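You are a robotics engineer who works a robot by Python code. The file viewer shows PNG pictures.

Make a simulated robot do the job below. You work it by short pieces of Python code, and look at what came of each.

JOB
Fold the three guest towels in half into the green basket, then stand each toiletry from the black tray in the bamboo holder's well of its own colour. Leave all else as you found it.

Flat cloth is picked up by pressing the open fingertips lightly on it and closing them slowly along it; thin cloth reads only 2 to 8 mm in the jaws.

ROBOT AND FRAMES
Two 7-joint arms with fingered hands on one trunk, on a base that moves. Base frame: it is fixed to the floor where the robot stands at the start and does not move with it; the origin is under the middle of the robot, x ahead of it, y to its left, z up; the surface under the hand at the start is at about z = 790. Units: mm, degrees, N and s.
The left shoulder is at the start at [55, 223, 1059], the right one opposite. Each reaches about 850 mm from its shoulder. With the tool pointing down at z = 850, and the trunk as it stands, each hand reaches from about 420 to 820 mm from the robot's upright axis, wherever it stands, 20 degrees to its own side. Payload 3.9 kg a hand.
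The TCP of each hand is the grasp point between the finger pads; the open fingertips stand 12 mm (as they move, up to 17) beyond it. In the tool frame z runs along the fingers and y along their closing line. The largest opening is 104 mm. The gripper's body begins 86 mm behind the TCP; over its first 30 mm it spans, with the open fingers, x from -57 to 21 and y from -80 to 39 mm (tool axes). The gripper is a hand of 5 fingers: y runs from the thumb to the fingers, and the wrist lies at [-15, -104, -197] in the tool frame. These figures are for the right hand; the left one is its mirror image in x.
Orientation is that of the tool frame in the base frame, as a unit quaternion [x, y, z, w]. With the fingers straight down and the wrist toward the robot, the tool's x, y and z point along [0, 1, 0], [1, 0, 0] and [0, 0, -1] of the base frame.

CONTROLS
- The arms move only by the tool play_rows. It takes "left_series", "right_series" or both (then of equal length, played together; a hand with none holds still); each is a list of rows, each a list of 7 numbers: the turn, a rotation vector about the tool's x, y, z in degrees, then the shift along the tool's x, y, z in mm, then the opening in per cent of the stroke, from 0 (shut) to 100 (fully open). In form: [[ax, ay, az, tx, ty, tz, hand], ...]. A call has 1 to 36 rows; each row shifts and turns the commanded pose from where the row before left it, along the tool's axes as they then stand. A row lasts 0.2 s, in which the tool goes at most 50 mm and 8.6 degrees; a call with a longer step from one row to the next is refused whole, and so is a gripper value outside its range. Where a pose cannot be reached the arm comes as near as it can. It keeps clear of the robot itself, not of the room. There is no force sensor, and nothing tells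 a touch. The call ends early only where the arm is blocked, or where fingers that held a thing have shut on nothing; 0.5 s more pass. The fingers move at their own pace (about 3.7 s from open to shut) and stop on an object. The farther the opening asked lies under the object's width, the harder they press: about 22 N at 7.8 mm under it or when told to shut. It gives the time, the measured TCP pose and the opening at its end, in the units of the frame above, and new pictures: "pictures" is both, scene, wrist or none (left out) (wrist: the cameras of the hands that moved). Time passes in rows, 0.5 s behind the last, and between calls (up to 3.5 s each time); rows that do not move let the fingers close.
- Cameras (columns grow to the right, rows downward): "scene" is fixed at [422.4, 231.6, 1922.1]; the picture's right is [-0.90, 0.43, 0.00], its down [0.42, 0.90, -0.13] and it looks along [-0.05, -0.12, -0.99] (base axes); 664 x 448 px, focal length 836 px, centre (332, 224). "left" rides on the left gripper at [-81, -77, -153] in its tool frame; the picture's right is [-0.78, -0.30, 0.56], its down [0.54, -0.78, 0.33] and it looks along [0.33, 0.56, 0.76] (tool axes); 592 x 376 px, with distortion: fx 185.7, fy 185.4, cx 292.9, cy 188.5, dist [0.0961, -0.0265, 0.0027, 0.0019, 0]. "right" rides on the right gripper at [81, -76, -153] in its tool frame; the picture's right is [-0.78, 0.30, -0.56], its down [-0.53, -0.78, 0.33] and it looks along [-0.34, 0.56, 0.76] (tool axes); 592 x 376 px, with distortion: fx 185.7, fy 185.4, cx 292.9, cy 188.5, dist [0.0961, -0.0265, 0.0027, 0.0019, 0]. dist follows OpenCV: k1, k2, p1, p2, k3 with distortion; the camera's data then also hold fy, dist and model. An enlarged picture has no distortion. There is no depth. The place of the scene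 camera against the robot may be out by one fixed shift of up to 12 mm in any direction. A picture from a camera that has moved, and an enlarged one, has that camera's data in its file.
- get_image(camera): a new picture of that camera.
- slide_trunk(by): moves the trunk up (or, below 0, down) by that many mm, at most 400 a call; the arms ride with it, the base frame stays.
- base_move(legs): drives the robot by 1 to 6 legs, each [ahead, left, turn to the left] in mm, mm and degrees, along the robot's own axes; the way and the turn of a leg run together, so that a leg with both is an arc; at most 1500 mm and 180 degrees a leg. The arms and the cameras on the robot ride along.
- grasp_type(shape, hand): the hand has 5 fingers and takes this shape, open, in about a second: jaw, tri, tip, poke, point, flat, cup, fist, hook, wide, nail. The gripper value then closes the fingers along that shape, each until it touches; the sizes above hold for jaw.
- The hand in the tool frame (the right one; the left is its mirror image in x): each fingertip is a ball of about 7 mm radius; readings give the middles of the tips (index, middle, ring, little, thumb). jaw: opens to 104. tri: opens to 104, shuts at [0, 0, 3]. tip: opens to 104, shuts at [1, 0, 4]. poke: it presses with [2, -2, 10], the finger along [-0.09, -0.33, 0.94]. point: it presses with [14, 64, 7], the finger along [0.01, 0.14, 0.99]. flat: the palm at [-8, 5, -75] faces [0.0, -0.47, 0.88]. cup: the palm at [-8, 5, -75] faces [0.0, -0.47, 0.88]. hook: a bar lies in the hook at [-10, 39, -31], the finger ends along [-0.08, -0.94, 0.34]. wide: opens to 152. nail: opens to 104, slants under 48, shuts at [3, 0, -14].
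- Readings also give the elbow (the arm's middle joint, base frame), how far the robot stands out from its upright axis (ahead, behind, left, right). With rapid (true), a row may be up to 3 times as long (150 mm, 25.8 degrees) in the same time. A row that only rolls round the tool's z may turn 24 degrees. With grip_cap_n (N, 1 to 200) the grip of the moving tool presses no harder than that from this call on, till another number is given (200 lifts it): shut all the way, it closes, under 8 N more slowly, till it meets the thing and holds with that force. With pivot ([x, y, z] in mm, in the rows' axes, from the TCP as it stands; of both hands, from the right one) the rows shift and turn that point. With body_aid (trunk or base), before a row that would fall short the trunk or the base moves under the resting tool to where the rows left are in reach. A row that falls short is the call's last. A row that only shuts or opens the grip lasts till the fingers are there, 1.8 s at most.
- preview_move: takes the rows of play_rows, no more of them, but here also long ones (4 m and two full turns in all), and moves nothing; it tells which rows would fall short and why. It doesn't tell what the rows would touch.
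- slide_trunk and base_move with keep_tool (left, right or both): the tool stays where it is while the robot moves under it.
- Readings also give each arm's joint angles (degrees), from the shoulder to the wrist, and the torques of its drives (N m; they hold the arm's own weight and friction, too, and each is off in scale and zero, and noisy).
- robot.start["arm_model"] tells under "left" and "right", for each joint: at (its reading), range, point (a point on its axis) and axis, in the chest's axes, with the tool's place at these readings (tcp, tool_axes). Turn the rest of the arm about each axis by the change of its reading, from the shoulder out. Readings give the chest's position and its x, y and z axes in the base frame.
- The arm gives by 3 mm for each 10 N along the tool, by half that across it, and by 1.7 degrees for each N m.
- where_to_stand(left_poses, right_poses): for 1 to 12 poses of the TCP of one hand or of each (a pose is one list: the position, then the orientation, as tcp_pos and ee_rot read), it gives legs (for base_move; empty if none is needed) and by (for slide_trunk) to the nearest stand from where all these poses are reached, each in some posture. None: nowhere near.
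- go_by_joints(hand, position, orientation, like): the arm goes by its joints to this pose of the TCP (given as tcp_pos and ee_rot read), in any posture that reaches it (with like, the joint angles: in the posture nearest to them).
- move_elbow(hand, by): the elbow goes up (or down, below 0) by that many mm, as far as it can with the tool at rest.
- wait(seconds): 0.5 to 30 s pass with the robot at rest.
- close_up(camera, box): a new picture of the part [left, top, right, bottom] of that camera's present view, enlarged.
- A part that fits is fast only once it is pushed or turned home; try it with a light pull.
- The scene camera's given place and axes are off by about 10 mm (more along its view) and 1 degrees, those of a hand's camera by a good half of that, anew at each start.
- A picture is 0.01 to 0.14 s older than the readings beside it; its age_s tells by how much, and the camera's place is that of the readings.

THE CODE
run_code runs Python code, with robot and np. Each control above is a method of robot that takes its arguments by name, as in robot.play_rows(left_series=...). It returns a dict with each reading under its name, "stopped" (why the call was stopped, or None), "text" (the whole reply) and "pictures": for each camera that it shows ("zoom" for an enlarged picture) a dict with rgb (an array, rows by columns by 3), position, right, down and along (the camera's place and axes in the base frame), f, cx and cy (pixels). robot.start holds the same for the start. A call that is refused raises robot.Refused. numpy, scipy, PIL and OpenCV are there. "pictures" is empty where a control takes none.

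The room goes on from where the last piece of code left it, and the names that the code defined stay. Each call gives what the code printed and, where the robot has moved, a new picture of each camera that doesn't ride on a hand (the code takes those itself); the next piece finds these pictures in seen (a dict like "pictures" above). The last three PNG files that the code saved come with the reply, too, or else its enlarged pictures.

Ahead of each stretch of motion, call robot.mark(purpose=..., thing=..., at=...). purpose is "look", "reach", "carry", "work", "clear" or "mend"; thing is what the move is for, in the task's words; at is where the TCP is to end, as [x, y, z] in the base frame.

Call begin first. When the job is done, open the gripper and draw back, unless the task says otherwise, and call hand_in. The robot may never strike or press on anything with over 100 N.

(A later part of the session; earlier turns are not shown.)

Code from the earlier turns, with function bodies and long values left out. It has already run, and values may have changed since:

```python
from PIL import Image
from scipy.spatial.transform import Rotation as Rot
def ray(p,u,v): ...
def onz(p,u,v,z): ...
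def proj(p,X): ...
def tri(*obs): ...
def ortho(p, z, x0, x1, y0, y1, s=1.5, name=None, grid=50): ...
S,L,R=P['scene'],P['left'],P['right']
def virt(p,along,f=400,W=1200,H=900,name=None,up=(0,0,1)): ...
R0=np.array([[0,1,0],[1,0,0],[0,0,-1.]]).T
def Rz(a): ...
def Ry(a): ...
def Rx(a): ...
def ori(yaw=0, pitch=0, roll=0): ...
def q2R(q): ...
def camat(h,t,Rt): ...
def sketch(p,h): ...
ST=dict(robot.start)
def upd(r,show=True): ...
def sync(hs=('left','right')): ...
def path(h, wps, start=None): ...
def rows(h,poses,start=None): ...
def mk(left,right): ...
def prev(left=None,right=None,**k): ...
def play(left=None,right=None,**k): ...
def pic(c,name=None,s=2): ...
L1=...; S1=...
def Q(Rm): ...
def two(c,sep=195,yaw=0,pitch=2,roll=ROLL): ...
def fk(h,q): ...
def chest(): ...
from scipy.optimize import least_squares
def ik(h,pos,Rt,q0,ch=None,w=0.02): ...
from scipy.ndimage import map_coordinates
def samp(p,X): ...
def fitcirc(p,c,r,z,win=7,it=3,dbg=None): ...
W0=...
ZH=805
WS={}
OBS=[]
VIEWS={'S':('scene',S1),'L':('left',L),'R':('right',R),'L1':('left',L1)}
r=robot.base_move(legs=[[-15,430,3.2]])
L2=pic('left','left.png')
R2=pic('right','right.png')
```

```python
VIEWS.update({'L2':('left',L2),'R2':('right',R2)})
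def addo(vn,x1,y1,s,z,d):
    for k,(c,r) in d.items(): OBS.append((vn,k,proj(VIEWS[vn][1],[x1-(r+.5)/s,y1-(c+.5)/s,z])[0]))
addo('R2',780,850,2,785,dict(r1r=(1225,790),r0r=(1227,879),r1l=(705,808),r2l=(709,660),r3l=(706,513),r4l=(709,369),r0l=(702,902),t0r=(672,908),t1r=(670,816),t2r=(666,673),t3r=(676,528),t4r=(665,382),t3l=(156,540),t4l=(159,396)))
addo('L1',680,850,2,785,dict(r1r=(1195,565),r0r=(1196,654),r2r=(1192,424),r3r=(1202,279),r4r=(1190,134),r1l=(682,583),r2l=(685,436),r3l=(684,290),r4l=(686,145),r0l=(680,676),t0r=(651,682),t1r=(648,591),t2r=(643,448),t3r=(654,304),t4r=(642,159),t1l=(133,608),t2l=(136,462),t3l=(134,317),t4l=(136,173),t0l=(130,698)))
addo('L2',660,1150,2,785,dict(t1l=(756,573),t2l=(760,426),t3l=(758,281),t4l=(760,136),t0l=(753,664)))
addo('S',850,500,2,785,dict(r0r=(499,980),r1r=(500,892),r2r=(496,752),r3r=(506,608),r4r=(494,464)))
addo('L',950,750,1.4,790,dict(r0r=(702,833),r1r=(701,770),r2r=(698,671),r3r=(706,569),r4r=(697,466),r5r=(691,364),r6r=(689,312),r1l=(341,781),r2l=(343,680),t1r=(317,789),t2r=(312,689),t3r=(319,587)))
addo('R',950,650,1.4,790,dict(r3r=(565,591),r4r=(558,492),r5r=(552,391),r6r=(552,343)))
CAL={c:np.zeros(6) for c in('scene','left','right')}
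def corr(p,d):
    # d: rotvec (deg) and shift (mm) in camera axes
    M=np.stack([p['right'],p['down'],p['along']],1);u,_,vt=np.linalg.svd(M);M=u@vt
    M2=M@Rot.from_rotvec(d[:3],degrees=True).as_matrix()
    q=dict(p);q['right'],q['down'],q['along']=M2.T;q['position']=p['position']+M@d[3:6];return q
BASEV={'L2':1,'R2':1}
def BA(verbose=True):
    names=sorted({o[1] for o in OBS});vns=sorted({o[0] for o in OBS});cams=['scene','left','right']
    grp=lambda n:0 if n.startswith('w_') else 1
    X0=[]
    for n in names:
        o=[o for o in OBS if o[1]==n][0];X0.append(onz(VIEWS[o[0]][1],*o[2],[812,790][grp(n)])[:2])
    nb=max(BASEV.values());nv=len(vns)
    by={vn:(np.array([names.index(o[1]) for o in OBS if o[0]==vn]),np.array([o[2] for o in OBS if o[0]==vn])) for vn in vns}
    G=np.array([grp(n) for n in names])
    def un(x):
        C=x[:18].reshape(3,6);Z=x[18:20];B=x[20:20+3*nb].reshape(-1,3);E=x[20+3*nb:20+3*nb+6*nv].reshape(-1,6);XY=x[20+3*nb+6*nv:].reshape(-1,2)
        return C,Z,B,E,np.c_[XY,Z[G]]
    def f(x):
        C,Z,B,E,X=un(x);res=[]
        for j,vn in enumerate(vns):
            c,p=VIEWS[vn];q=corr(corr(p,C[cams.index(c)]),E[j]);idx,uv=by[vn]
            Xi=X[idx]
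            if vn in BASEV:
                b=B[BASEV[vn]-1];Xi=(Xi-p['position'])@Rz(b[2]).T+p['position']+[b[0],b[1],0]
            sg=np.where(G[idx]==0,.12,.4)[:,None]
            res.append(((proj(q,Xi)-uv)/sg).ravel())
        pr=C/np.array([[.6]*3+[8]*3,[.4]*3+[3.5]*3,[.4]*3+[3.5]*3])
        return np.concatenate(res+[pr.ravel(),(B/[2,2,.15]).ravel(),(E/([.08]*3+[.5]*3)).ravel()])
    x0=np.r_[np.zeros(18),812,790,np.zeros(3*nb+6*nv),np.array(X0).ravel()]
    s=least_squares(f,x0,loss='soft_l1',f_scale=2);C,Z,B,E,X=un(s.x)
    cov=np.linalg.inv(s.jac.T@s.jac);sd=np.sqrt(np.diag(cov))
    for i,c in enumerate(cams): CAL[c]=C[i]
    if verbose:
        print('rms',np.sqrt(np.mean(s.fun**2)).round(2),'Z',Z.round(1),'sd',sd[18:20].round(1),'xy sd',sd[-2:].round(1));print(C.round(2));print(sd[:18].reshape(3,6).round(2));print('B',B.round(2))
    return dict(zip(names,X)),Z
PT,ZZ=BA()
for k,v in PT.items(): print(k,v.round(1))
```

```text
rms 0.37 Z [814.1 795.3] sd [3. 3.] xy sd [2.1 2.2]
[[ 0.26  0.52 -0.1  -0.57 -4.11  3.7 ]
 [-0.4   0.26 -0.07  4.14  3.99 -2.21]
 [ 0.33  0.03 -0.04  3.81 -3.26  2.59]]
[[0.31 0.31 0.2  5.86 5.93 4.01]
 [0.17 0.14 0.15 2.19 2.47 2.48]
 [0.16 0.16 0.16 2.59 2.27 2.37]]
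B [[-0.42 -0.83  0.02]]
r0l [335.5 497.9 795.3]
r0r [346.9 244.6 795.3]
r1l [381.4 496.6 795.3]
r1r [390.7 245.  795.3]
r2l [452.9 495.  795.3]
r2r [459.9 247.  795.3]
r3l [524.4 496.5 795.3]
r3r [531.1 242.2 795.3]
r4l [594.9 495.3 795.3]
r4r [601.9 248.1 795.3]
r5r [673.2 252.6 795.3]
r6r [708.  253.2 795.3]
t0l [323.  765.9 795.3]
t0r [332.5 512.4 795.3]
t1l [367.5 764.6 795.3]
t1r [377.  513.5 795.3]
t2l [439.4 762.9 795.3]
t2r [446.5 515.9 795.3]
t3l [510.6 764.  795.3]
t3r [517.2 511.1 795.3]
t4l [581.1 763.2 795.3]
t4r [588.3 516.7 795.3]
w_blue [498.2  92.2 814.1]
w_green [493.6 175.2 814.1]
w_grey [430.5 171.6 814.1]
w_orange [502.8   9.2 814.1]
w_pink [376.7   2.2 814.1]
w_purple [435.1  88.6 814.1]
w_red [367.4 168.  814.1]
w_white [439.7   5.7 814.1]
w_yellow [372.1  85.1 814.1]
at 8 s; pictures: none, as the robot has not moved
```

```python
SEP=186;ROLL=8
def two(c,sep=None,yaw=0,pitch=2,roll=None):
    sep=sep or SEP;roll=ROLL if roll is None else roll
    c=np.array(c,float);d=Rz(yaw)@np.array([0,sep/2,0])
    return {'left':(c+d,Rz(yaw)@Ry(-pitch)@Rx(-roll)@R0),'right':(c-d,Rz(yaw)@Ry(-pitch)@Rx(roll)@R0)}
def cpic(c,name=None,s=2):
    p=pic(c,name,s);q=corr(p,CAL[c]);q['raw']=p;return q
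T=two((525,370,830),yaw=1.3)
pl=path('left',[((400,600,1020),ori(12,8,-5),80,14),((480,490,880),T['left'][1],70,5),(T['left'][0],T['left'][1],70,3)])
pr=path('right',[((490,290,870),T['right'][1],75,14),(T['right'][0],T['right'][1],70,8)])
r=robot.preview_move(**mk(pl,pr));print(r['text'])
if 'every row is in reach' in r['text']:
    robot.mark(purpose='reach',thing='red guest towel',at=[525,370,830])
    r=play(pl,pr);print(r['left_fingertips'],r['right_fingertips'],r['left_joint torques'],r['right_joint torques'])
    L3=cpic('left','left.png');R3=cpic('right','right.png')
    a=ortho(L3,794,300,750,150,600,1.5);b=ortho(R3,794,300,750,150,600,1.5);Image.fromarray(np.hstack([a,b])).save('o1.png')
```

```text
every row is in reach
left fingertips at the last pose, as now bent (base frame): [[582.0, 460.0, 829.0], [583.0, 477.0, 826.0], [583.0, 494.0, 827.0], [579.0, 511.0, 844.0], [465.0, 463.0, 825.0]]
right fingertips at the last pose, as now bent (base frame): [[584.0, 283.0, 831.0], [586.0, 267.0, 828.0], [586.0, 249.0, 829.0], [584.0, 232.0, 846.0], [468.0, 275.0, 827.0]]
t 13.0 stopped None
left [524.1, 465.0, 829.3] err [ 1.2  2.  -0.7] [ 0.3 -0.1 -0. ] gap 71.4 J [109.9, 21.6, -110.6, 102.8, 54.5, -61.2, 96.2] elb [315.0, 777.0, 1112.0]
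right [526.3, 275.7, 831.1] err [-0.8 -1.3  1.1] [ 0.1 -0.  -0.1] gap 75.2 J [91.4, 54.1, -87.8, 114.3, -129.4, 65.5, -107.0] elb [261.0, -30.0, 1033.0]
base [-25.4, 429.5, 3.4] trunk [-182.0, 209.0] chest [-9.6, 430.9, 1065.3]
[[-6.3, 43.4, 4.3], [10.8, 44.2, 4.1], [26.8, 45.7, -0.3], [42.9, 45.1, -14.0], [0.4, -43.9, 2.4]] [[5.4, 44.3, 4.1], [-10.5, 43.8, 3.6], [-27.2, 45.6, 0.2], [-42.0, 44.9, -14.3], [-0.2, -43.7, 2.8]] [16.96, 0.92, 7.75, -1.0, -0.79, 0.1, -0.08] [12.92, 1.6, 7.42, 0.93, -0.62, -0.25, 0.01]
at 13 s; pictures: scene, left.png, right.png, o1.png
```

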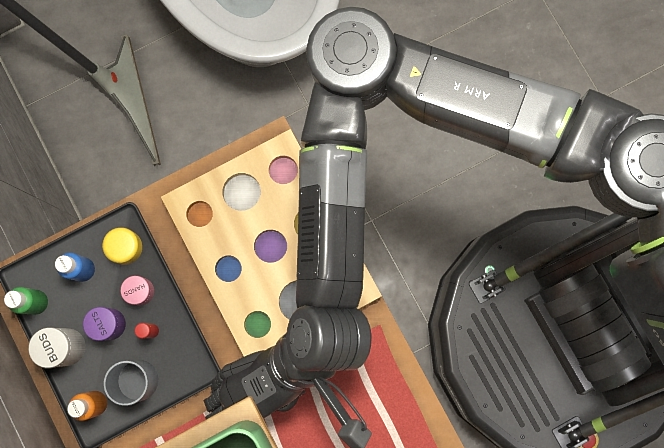

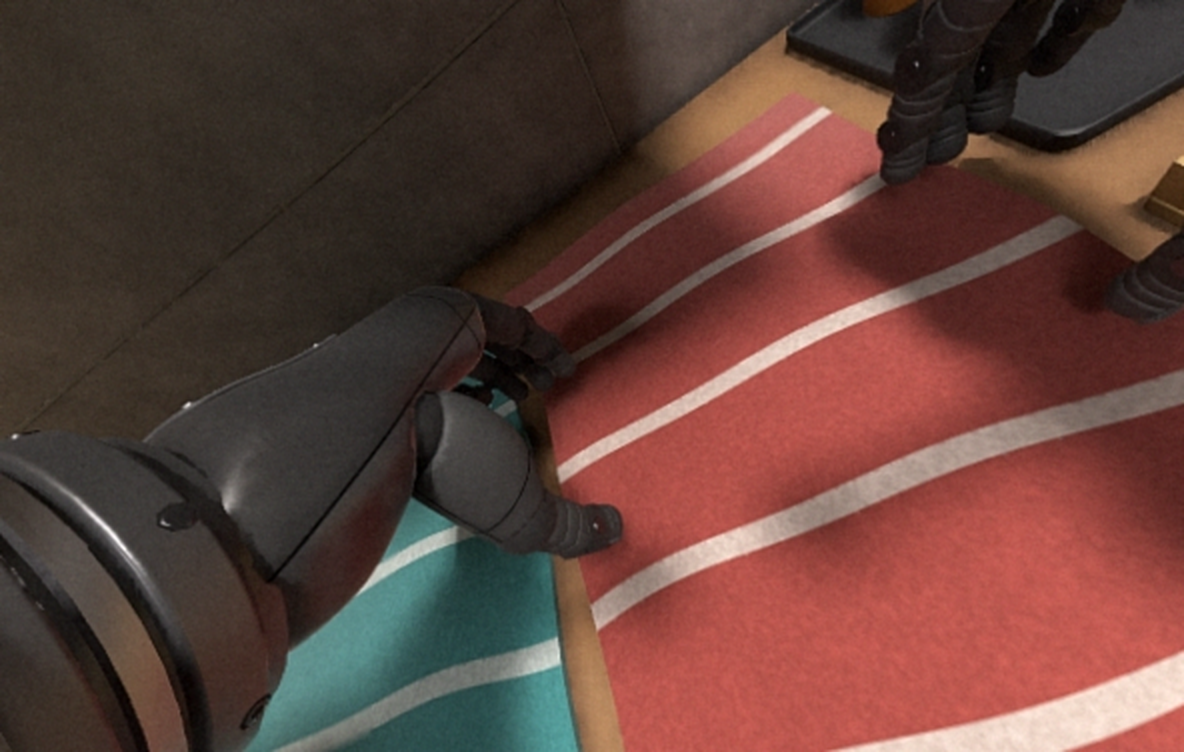

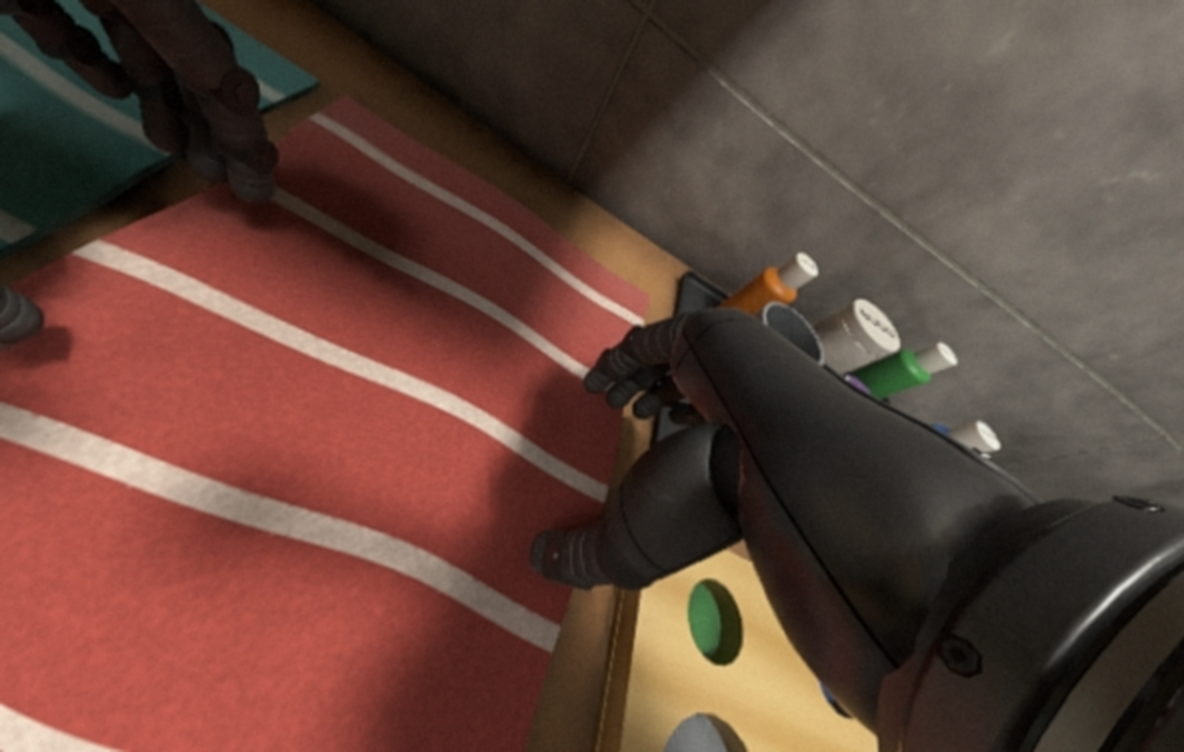

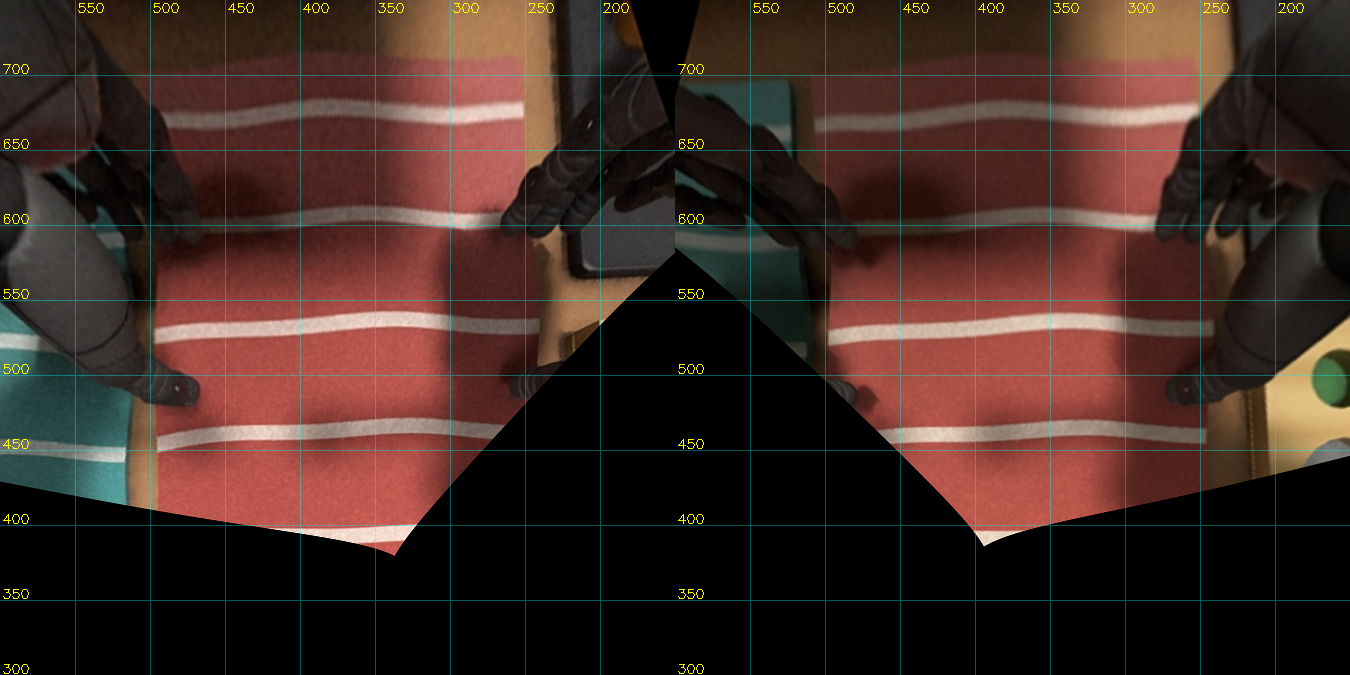

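```python
def both(wps,**k):
    # wps: (centre,yaw,pitch,grip,n[,sep,roll])
    out={}
    for h in('left','right'):
        out[h]=path(h,[(*two(w[0],w[5] if len(w)>5 else None,w[1],w[2],w[6] if len(w)>6 else None)[h],w[3],w[4]) for w in wps])
    return out['left'],out['right']
def tq():
    for h in('left','right'): print(h,'tq',ST[h+'_joint torques'],'tips',ST[h+'_fingertips'])
robot.mark(purpose='reach',thing='red guest towel',at=[525,370,804])
play(*both([((525.5,370,810),1.3,2,70,2),((525.5,370,804),1.3,2,70,2)]));tq()
L3=cpic('left','left.png');R3=cpic('right','right.png')
```

```text
t 14.3 stopped None
left [524.3, 464.9, 805.6] err [0.9 1.9 1.6] [ 0.3 -0.1 -0. ] gap 71.4 J [106.9, 21.2, -111.4, 101.9, 51.1, -60.3, 97.6] elb [318.0, 776.0, 1096.0]
right [526.9, 275.7, 806.1] err [-0.7 -1.3  2.1] [ 0.1  0.1 -0.1] gap 72.2 J [88.5, 53.7, -88.9, 113.3, -132.8, 63.3, -105.8] elb [261.0, -28.0, 1022.0]
base [-25.4, 429.5, 3.4] trunk [-182.0, 209.0] chest [-10.2, 430.9, 1065.4]
left tq [15.54, 0.19, 6.45, -0.18, -0.27, 0.03, -0.14] tips [[-6.3, 43.4, 4.3], [10.8, 44.2, 4.1], [26.8, 45.7, -0.3], [42.9, 45.1, -14.0], [0.4, -43.9, 2.4]]
right tq [12.1, 1.66, 6.44, 0.71, -0.56, -0.17, -0.07] tips [[6.1, 42.1, 3.9], [-10.8, 43.1, 3.9], [-26.9, 39.9, 0.4], [-42.1, 40.4, -12.3], [-0.2, -43.6, 2.1]]
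at 15 s; pictures: scene, left.png, right.png
```

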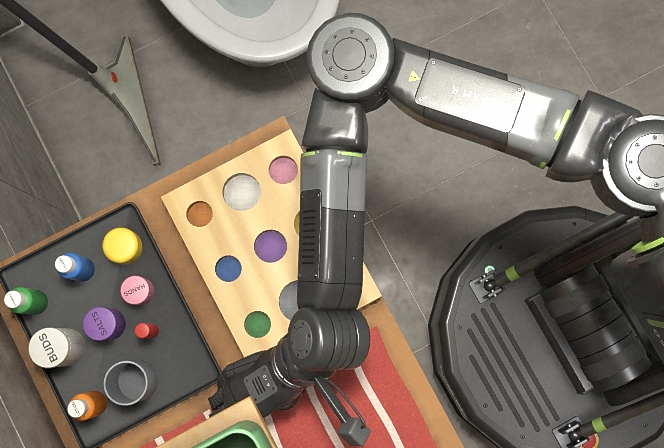

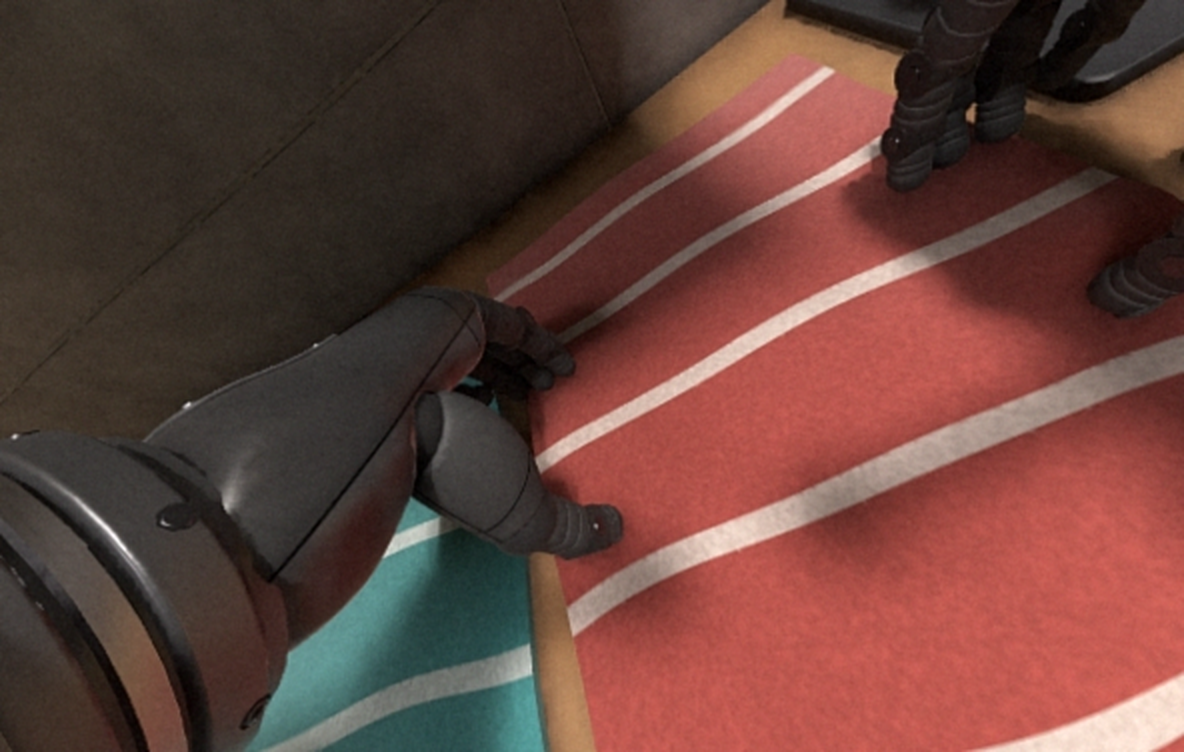

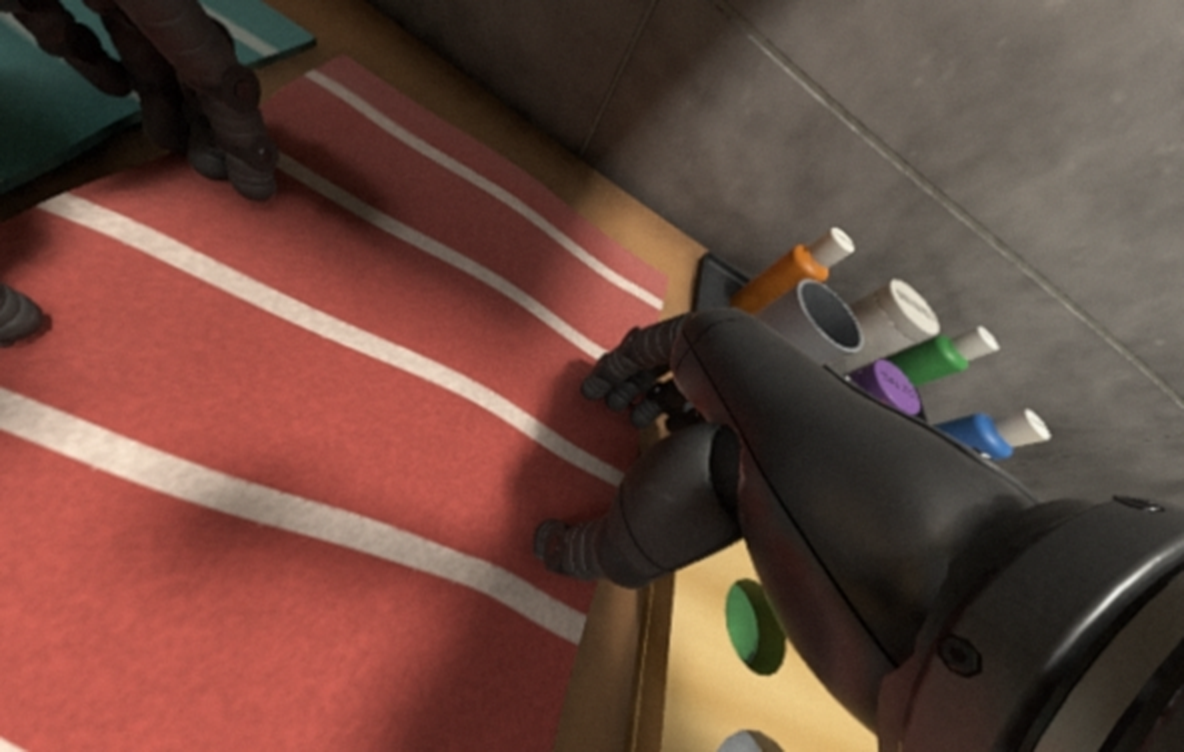

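```python
robot.mark(purpose='work',thing='red guest towel',at=[525,370,803])
play(*both([((525.5,370,802.3),1.3,2,70,1),((525.5,370,802.3),1.3,2,0,16),((525.5,370,802.3),1.3,2,0,3)]));tq()
L3=cpic('left','left.png');R3=cpic('right','right.png')
```

```text
t 23.3 stopped None
left [526.3, 464.8, 806.8] err [2.9 1.8 4.5] [ 0.2 -0.7 -0.1] gap 10.0 J [106.9, 21.2, -111.3, 101.7, 50.5, -60.3, 97.7] elb [318.0, 776.0, 1096.0]
right [528.4, 276.5, 807.2] err [ 0.8 -0.5  4.9] [ 0.1 -0.4 -0. ] gap 8.4 J [88.5, 53.6, -88.8, 113.1, -133.2, 63.0, -105.9] elb [262.0, -28.0, 1022.0]
base [-25.4, 429.5, 3.4] trunk [-182.0, 209.0] chest [-10.6, 431.1, 1065.4]
left tq [12.31, 0.7, 4.18, 1.19, 0.45, -0.18, -0.18] tips [[-6.3, 12.0, 3.4], [11.8, 14.8, 2.8], [28.1, 9.6, -0.2], [42.9, 9.9, -11.7], [-2.1, -2.4, -0.7]]
right tq [9.31, 2.67, 3.85, 0.42, 0.16, 0.42, -0.07] tips [[6.6, 12.3, 4.5], [-11.4, 14.6, 4.1], [-28.0, 9.0, 0.8], [-43.0, 9.0, -11.5], [2.2, -3.0, 0.2]]
at 23 s; pictures: scene, left.png, right.png
```

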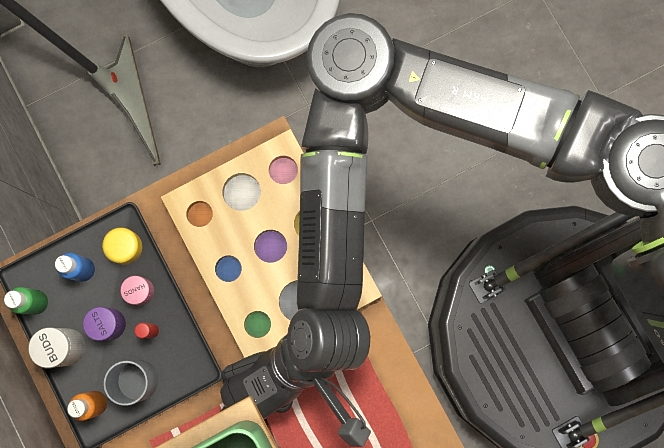

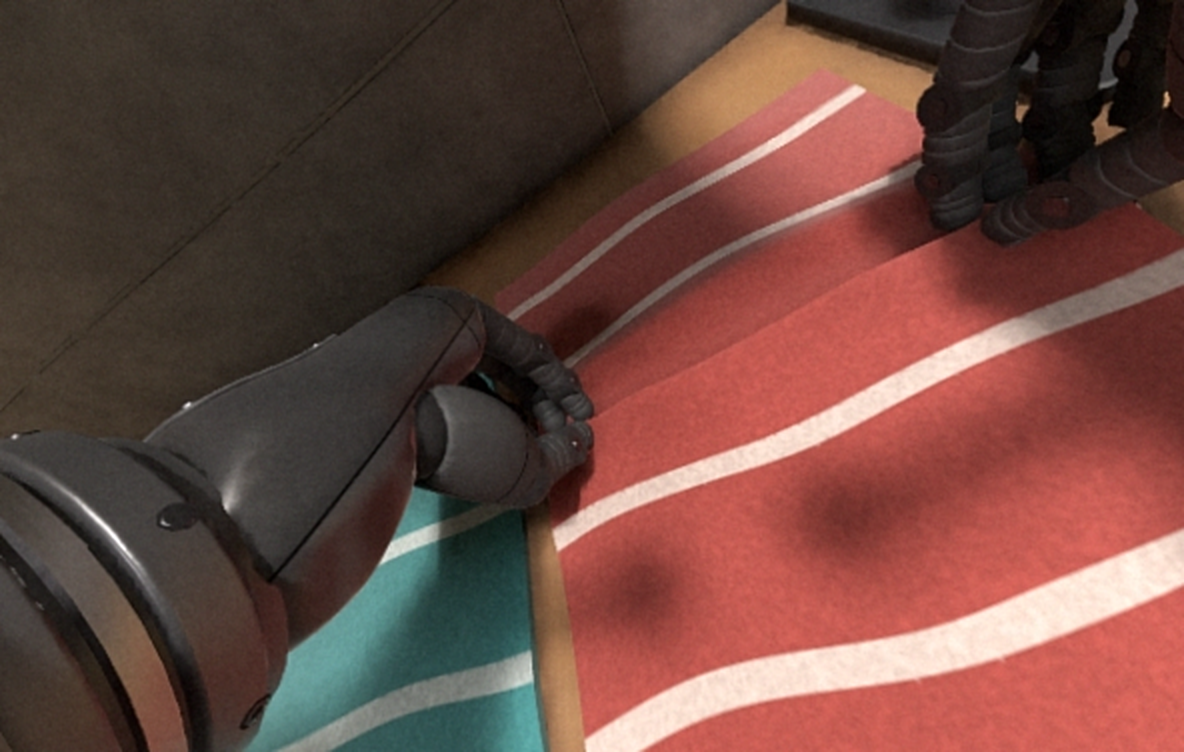

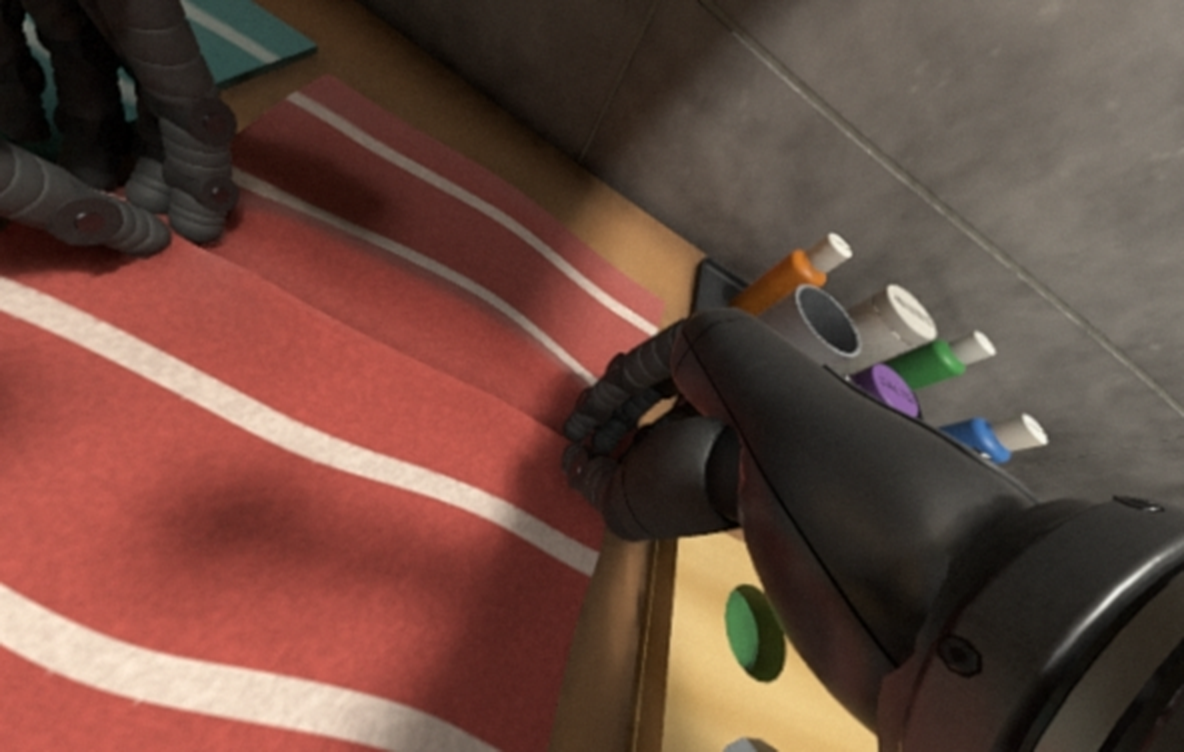

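```python
a=ortho(L3,796,300,750,150,600,1.5);b=ortho(R3,796,300,750,150,600,1.5);Image.fromarray(np.hstack([a,b])).save('o1.png')
def zoom(c,box,name=None,s=1):
    p=robot.close_up(camera=c,box=box)['pictures']['zoom']
    if name:
        im=Image.fromarray(p['rgb']); im.resize((int(im.width*s),int(im.height*s)),Image.LANCZOS).save(name)
    return p
a=zoom('left',[440,50,592,150])['rgb'];b=zoom('right',[0,50,152,150])['rgb'];c=zoom('left',[230,160,350,260])['rgb'];d=zoom('right',[230,170,350,270])['rgb']
def tile(ims,name,cols=2,gain=1.):
    H=max(i.shape[0] for i in ims);W=max(i.shape[1] for i in ims);n=-(-len(ims)//cols)
    o=np.zeros((H*n,W*cols,3),np.uint8)
    for k,i in enumerate(ims): o[k//cols*H:k//cols*H+i.shape[0],k%cols*W:k%cols*W+i.shape[1]]=np.clip(i*gain,0,255)
    Image.fromarray(o).save(name)
tile([a,b,c,d],'z1.png',gain=1.5)
```

```text
at 23 s; pictures: o1.png, z1.png
```

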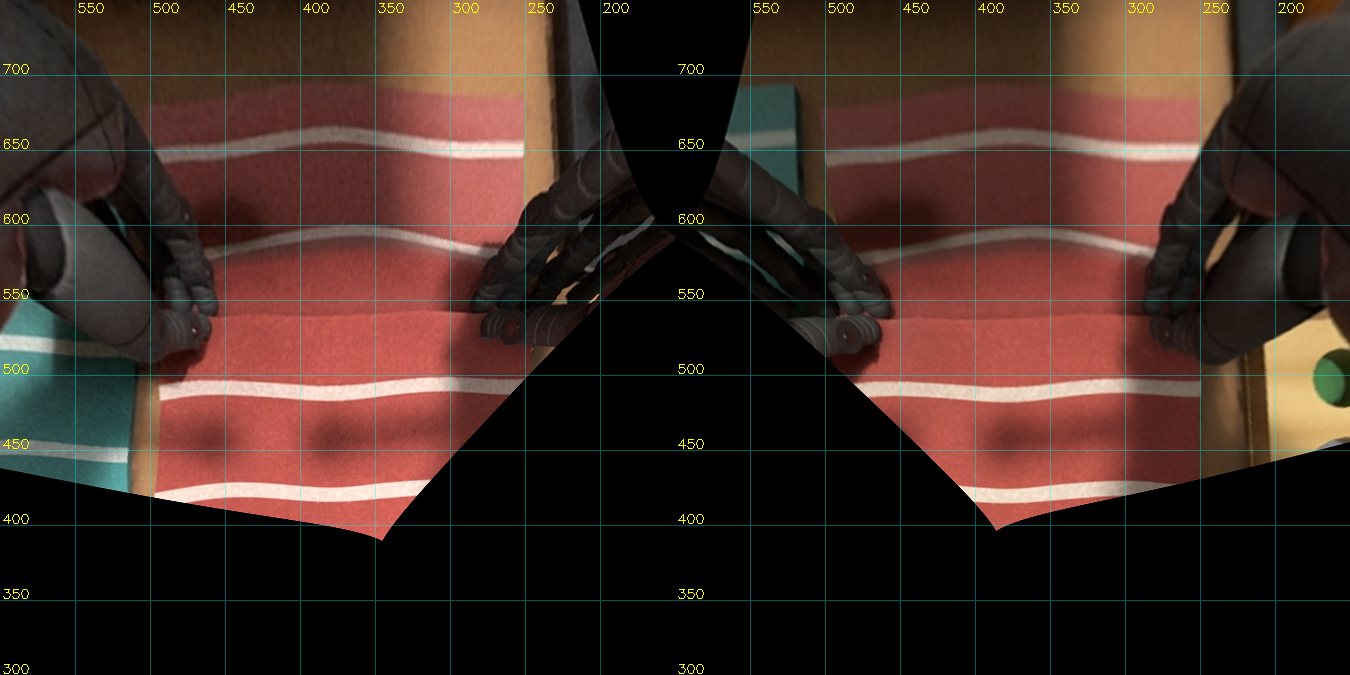

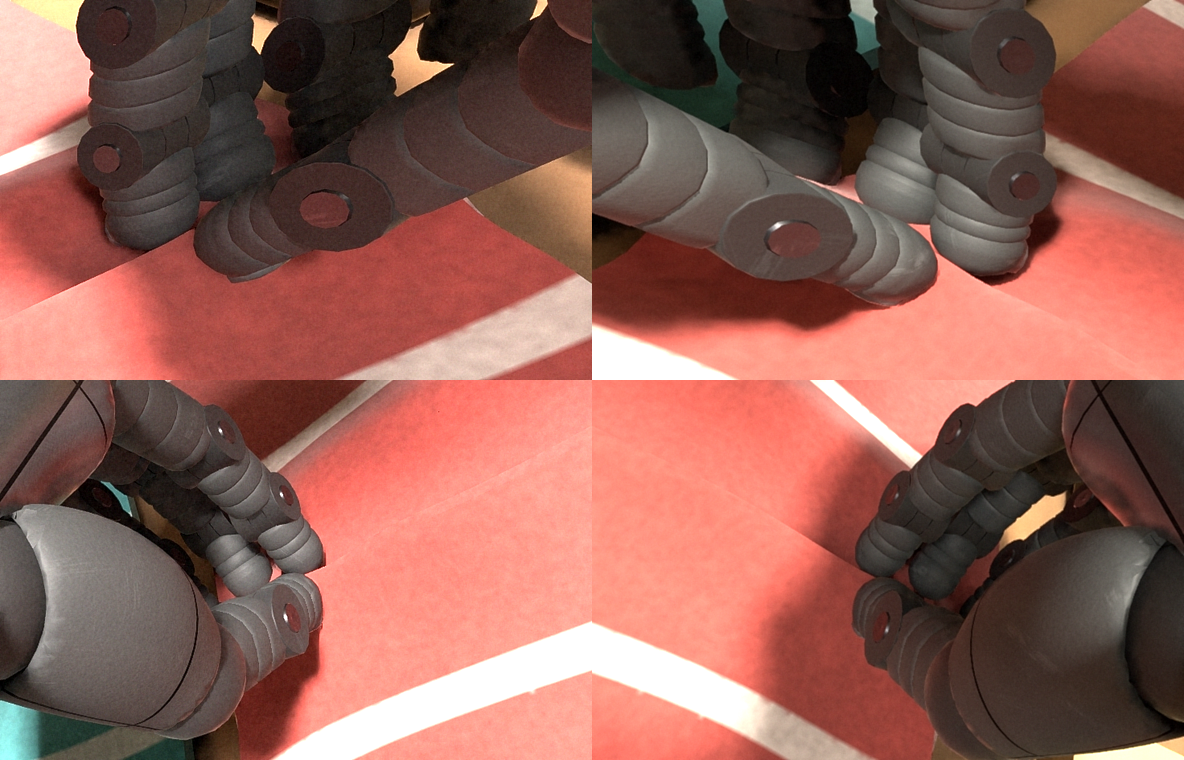

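```python
robot.mark(purpose='work',thing='red guest towel',at=[525,370,845])
play(*both([((526,370,845),1.3,2,0,6)]));tq()
L3=cpic('left','left.png');R3=cpic('right','right.png')
```

```text
t 25.1 stopped None
left [524.6, 464.7, 843.8] err [ 0.7  1.7 -1.2] [ 0.3 -0.1  0.1] gap 5.8 J [111.5, 21.9, -109.5, 103.0, 56.8, -62.0, 94.8] elb [313.0, 779.0, 1119.0]
right [526.9, 275.9, 846.0] err [-1.2 -1.1  1. ] [ 0.1 -0.  -0.1] gap 7.1 J [92.7, 54.1, -86.3, 114.6, -127.3, 67.2, -108.2] elb [262.0, -30.0, 1036.9]
base [-25.5, 429.5, 3.4] trunk [-182.0, 209.0] chest [-9.1, 430.8, 1064.1]
left tq [16.91, 0.62, 7.92, -0.84, -0.83, -0.04, -0.09] tips [[-6.3, 12.0, 3.4], [12.2, 12.0, 4.1], [28.1, 6.2, -0.7], [42.5, 7.9, -11.7], [-2.0, -2.7, 0.5]]
right tq [12.71, 1.37, 7.39, 0.37, -0.66, -0.34, 0.0] tips [[4.8, 11.8, 3.3], [-11.6, 12.5, 3.2], [-27.3, 5.9, 0.4], [-42.2, 8.0, -12.0], [0.6, -2.6, 0.4]]
at 25 s; pictures: scene, left.png, right.png
```

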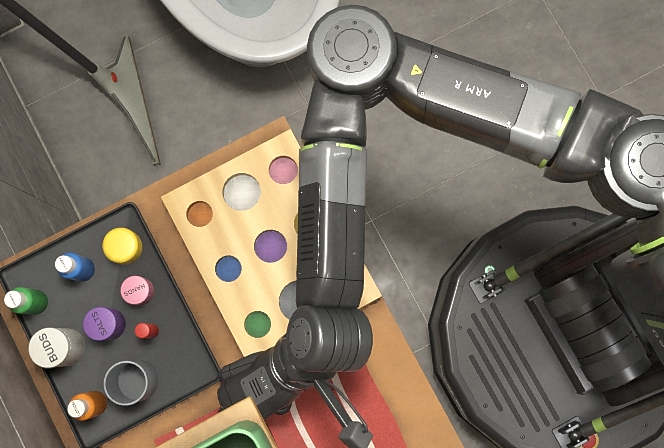

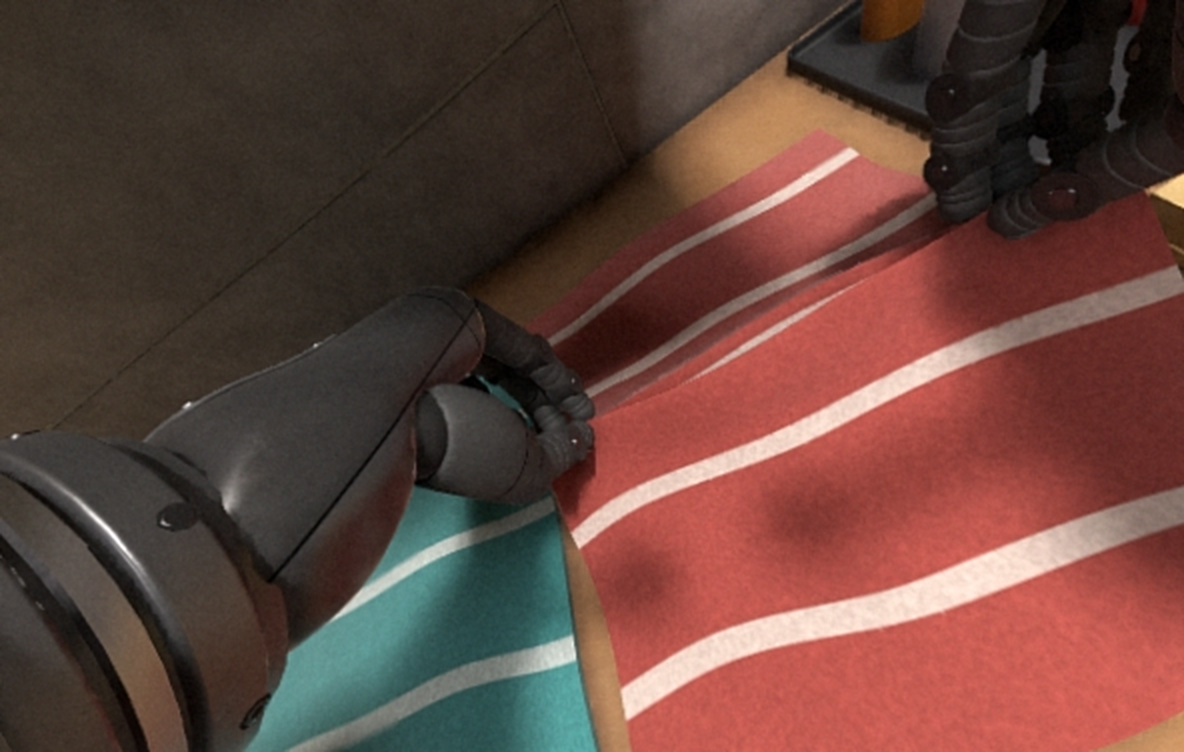

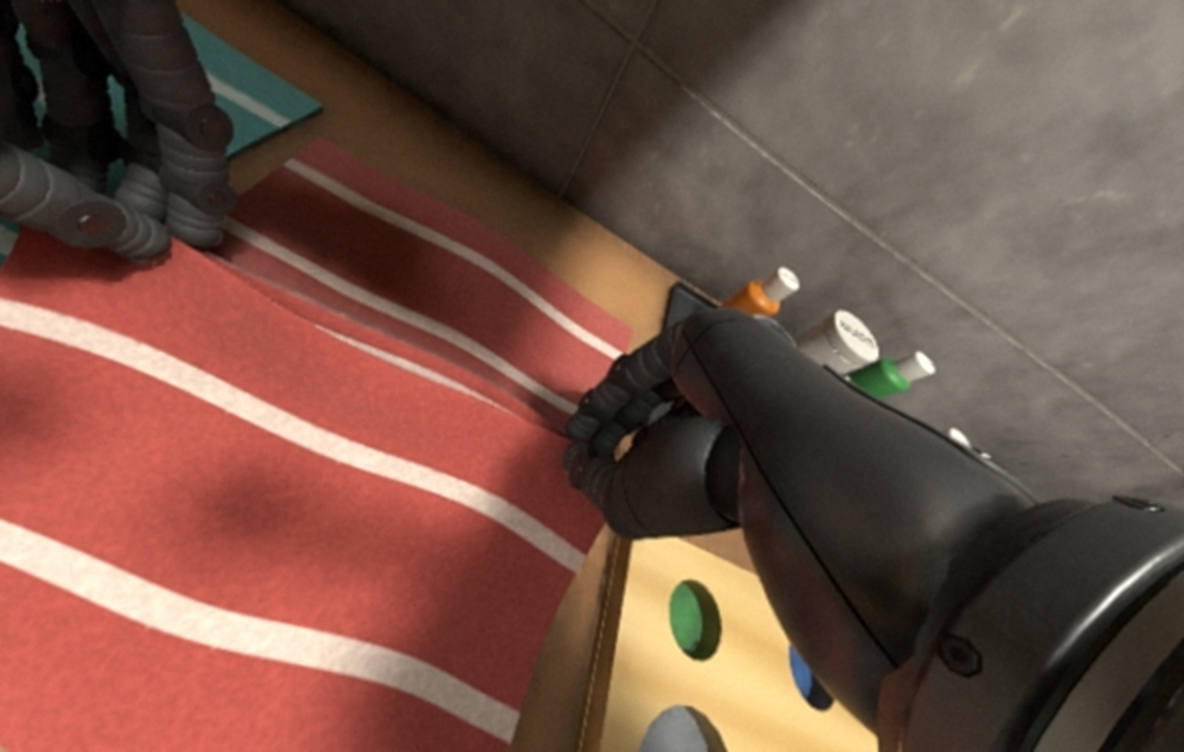

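```python
pl,pr=both([((515,370,900),1.3,4,0,4),((480,370,965),1.3,10,0,4),((430,370,1030),1.3,15,0,5)])
r=robot.preview_move(**mk(pl,pr));print(r['text'])
if 'every row is in reach' in r['text']:
    robot.mark(purpose='work',thing='red guest towel',at=[430,370,1030])
    play(pl,pr);tq()
    L3=cpic('left','left.png');R3=cpic('right','right.png')
    zoom('scene',[230,300,450,448],'z1.png',1.5)
```

```text
every row is in reach
left fingertips at the last pose, as now bent (base frame): [[440.0, 457.0, 1029.0], [441.0, 476.0, 1026.0], [434.0, 492.0, 1026.0], [433.0, 508.0, 1037.0], [426.0, 462.0, 1028.0]]
right fingertips at the last pose, as now bent (base frame): [[443.0, 281.0, 1031.0], [445.0, 266.0, 1029.0], [438.0, 249.0, 1028.0], [438.0, 232.0, 1038.0], [428.0, 277.0, 1030.0]]
t 28.2 stopped None
left [428.3, 464.1, 1028.9] err [ 0.4  1.1 -1.1] [0.5 0.1 0.1] gap 4.9 J [133.5, 27.1, -97.2, 124.5, 67.3, -79.0, 102.4] elb [255.0, 803.0, 1228.0]
right [430.9, 275.7, 1030.8] err [-1.2 -1.3  0.8] [ 0.2  0.1 -0.3] gap 6.0 J [112.6, 60.8, -73.0, 136.0, -113.6, 86.5, -101.5] elb [226.0, -55.0, 1107.0]
base [-25.5, 429.5, 3.4] trunk [-182.0, 209.0] chest [-10.7, 430.8, 1065.3]
left tq [13.92, 1.1, 6.98, -2.36, -0.96, -0.27, -0.1] tips [[-6.3, 12.0, 3.4], [10.9, 12.6, 5.6], [28.1, 6.2, -0.7], [41.7, 7.6, -12.2], [-2.0, -2.7, 0.5]]
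right tq [9.28, -1.26, 5.24, -2.46, -0.95, -0.21, -0.03] tips [[5.8, 11.9, 4.0], [-10.9, 13.0, 4.7], [-27.3, 5.9, 0.4], [-43.7, 6.9, -12.4], [2.4, -1.2, 0.2]]
at 30 s; pictures: scene, left.png, right.png, z1.png
```

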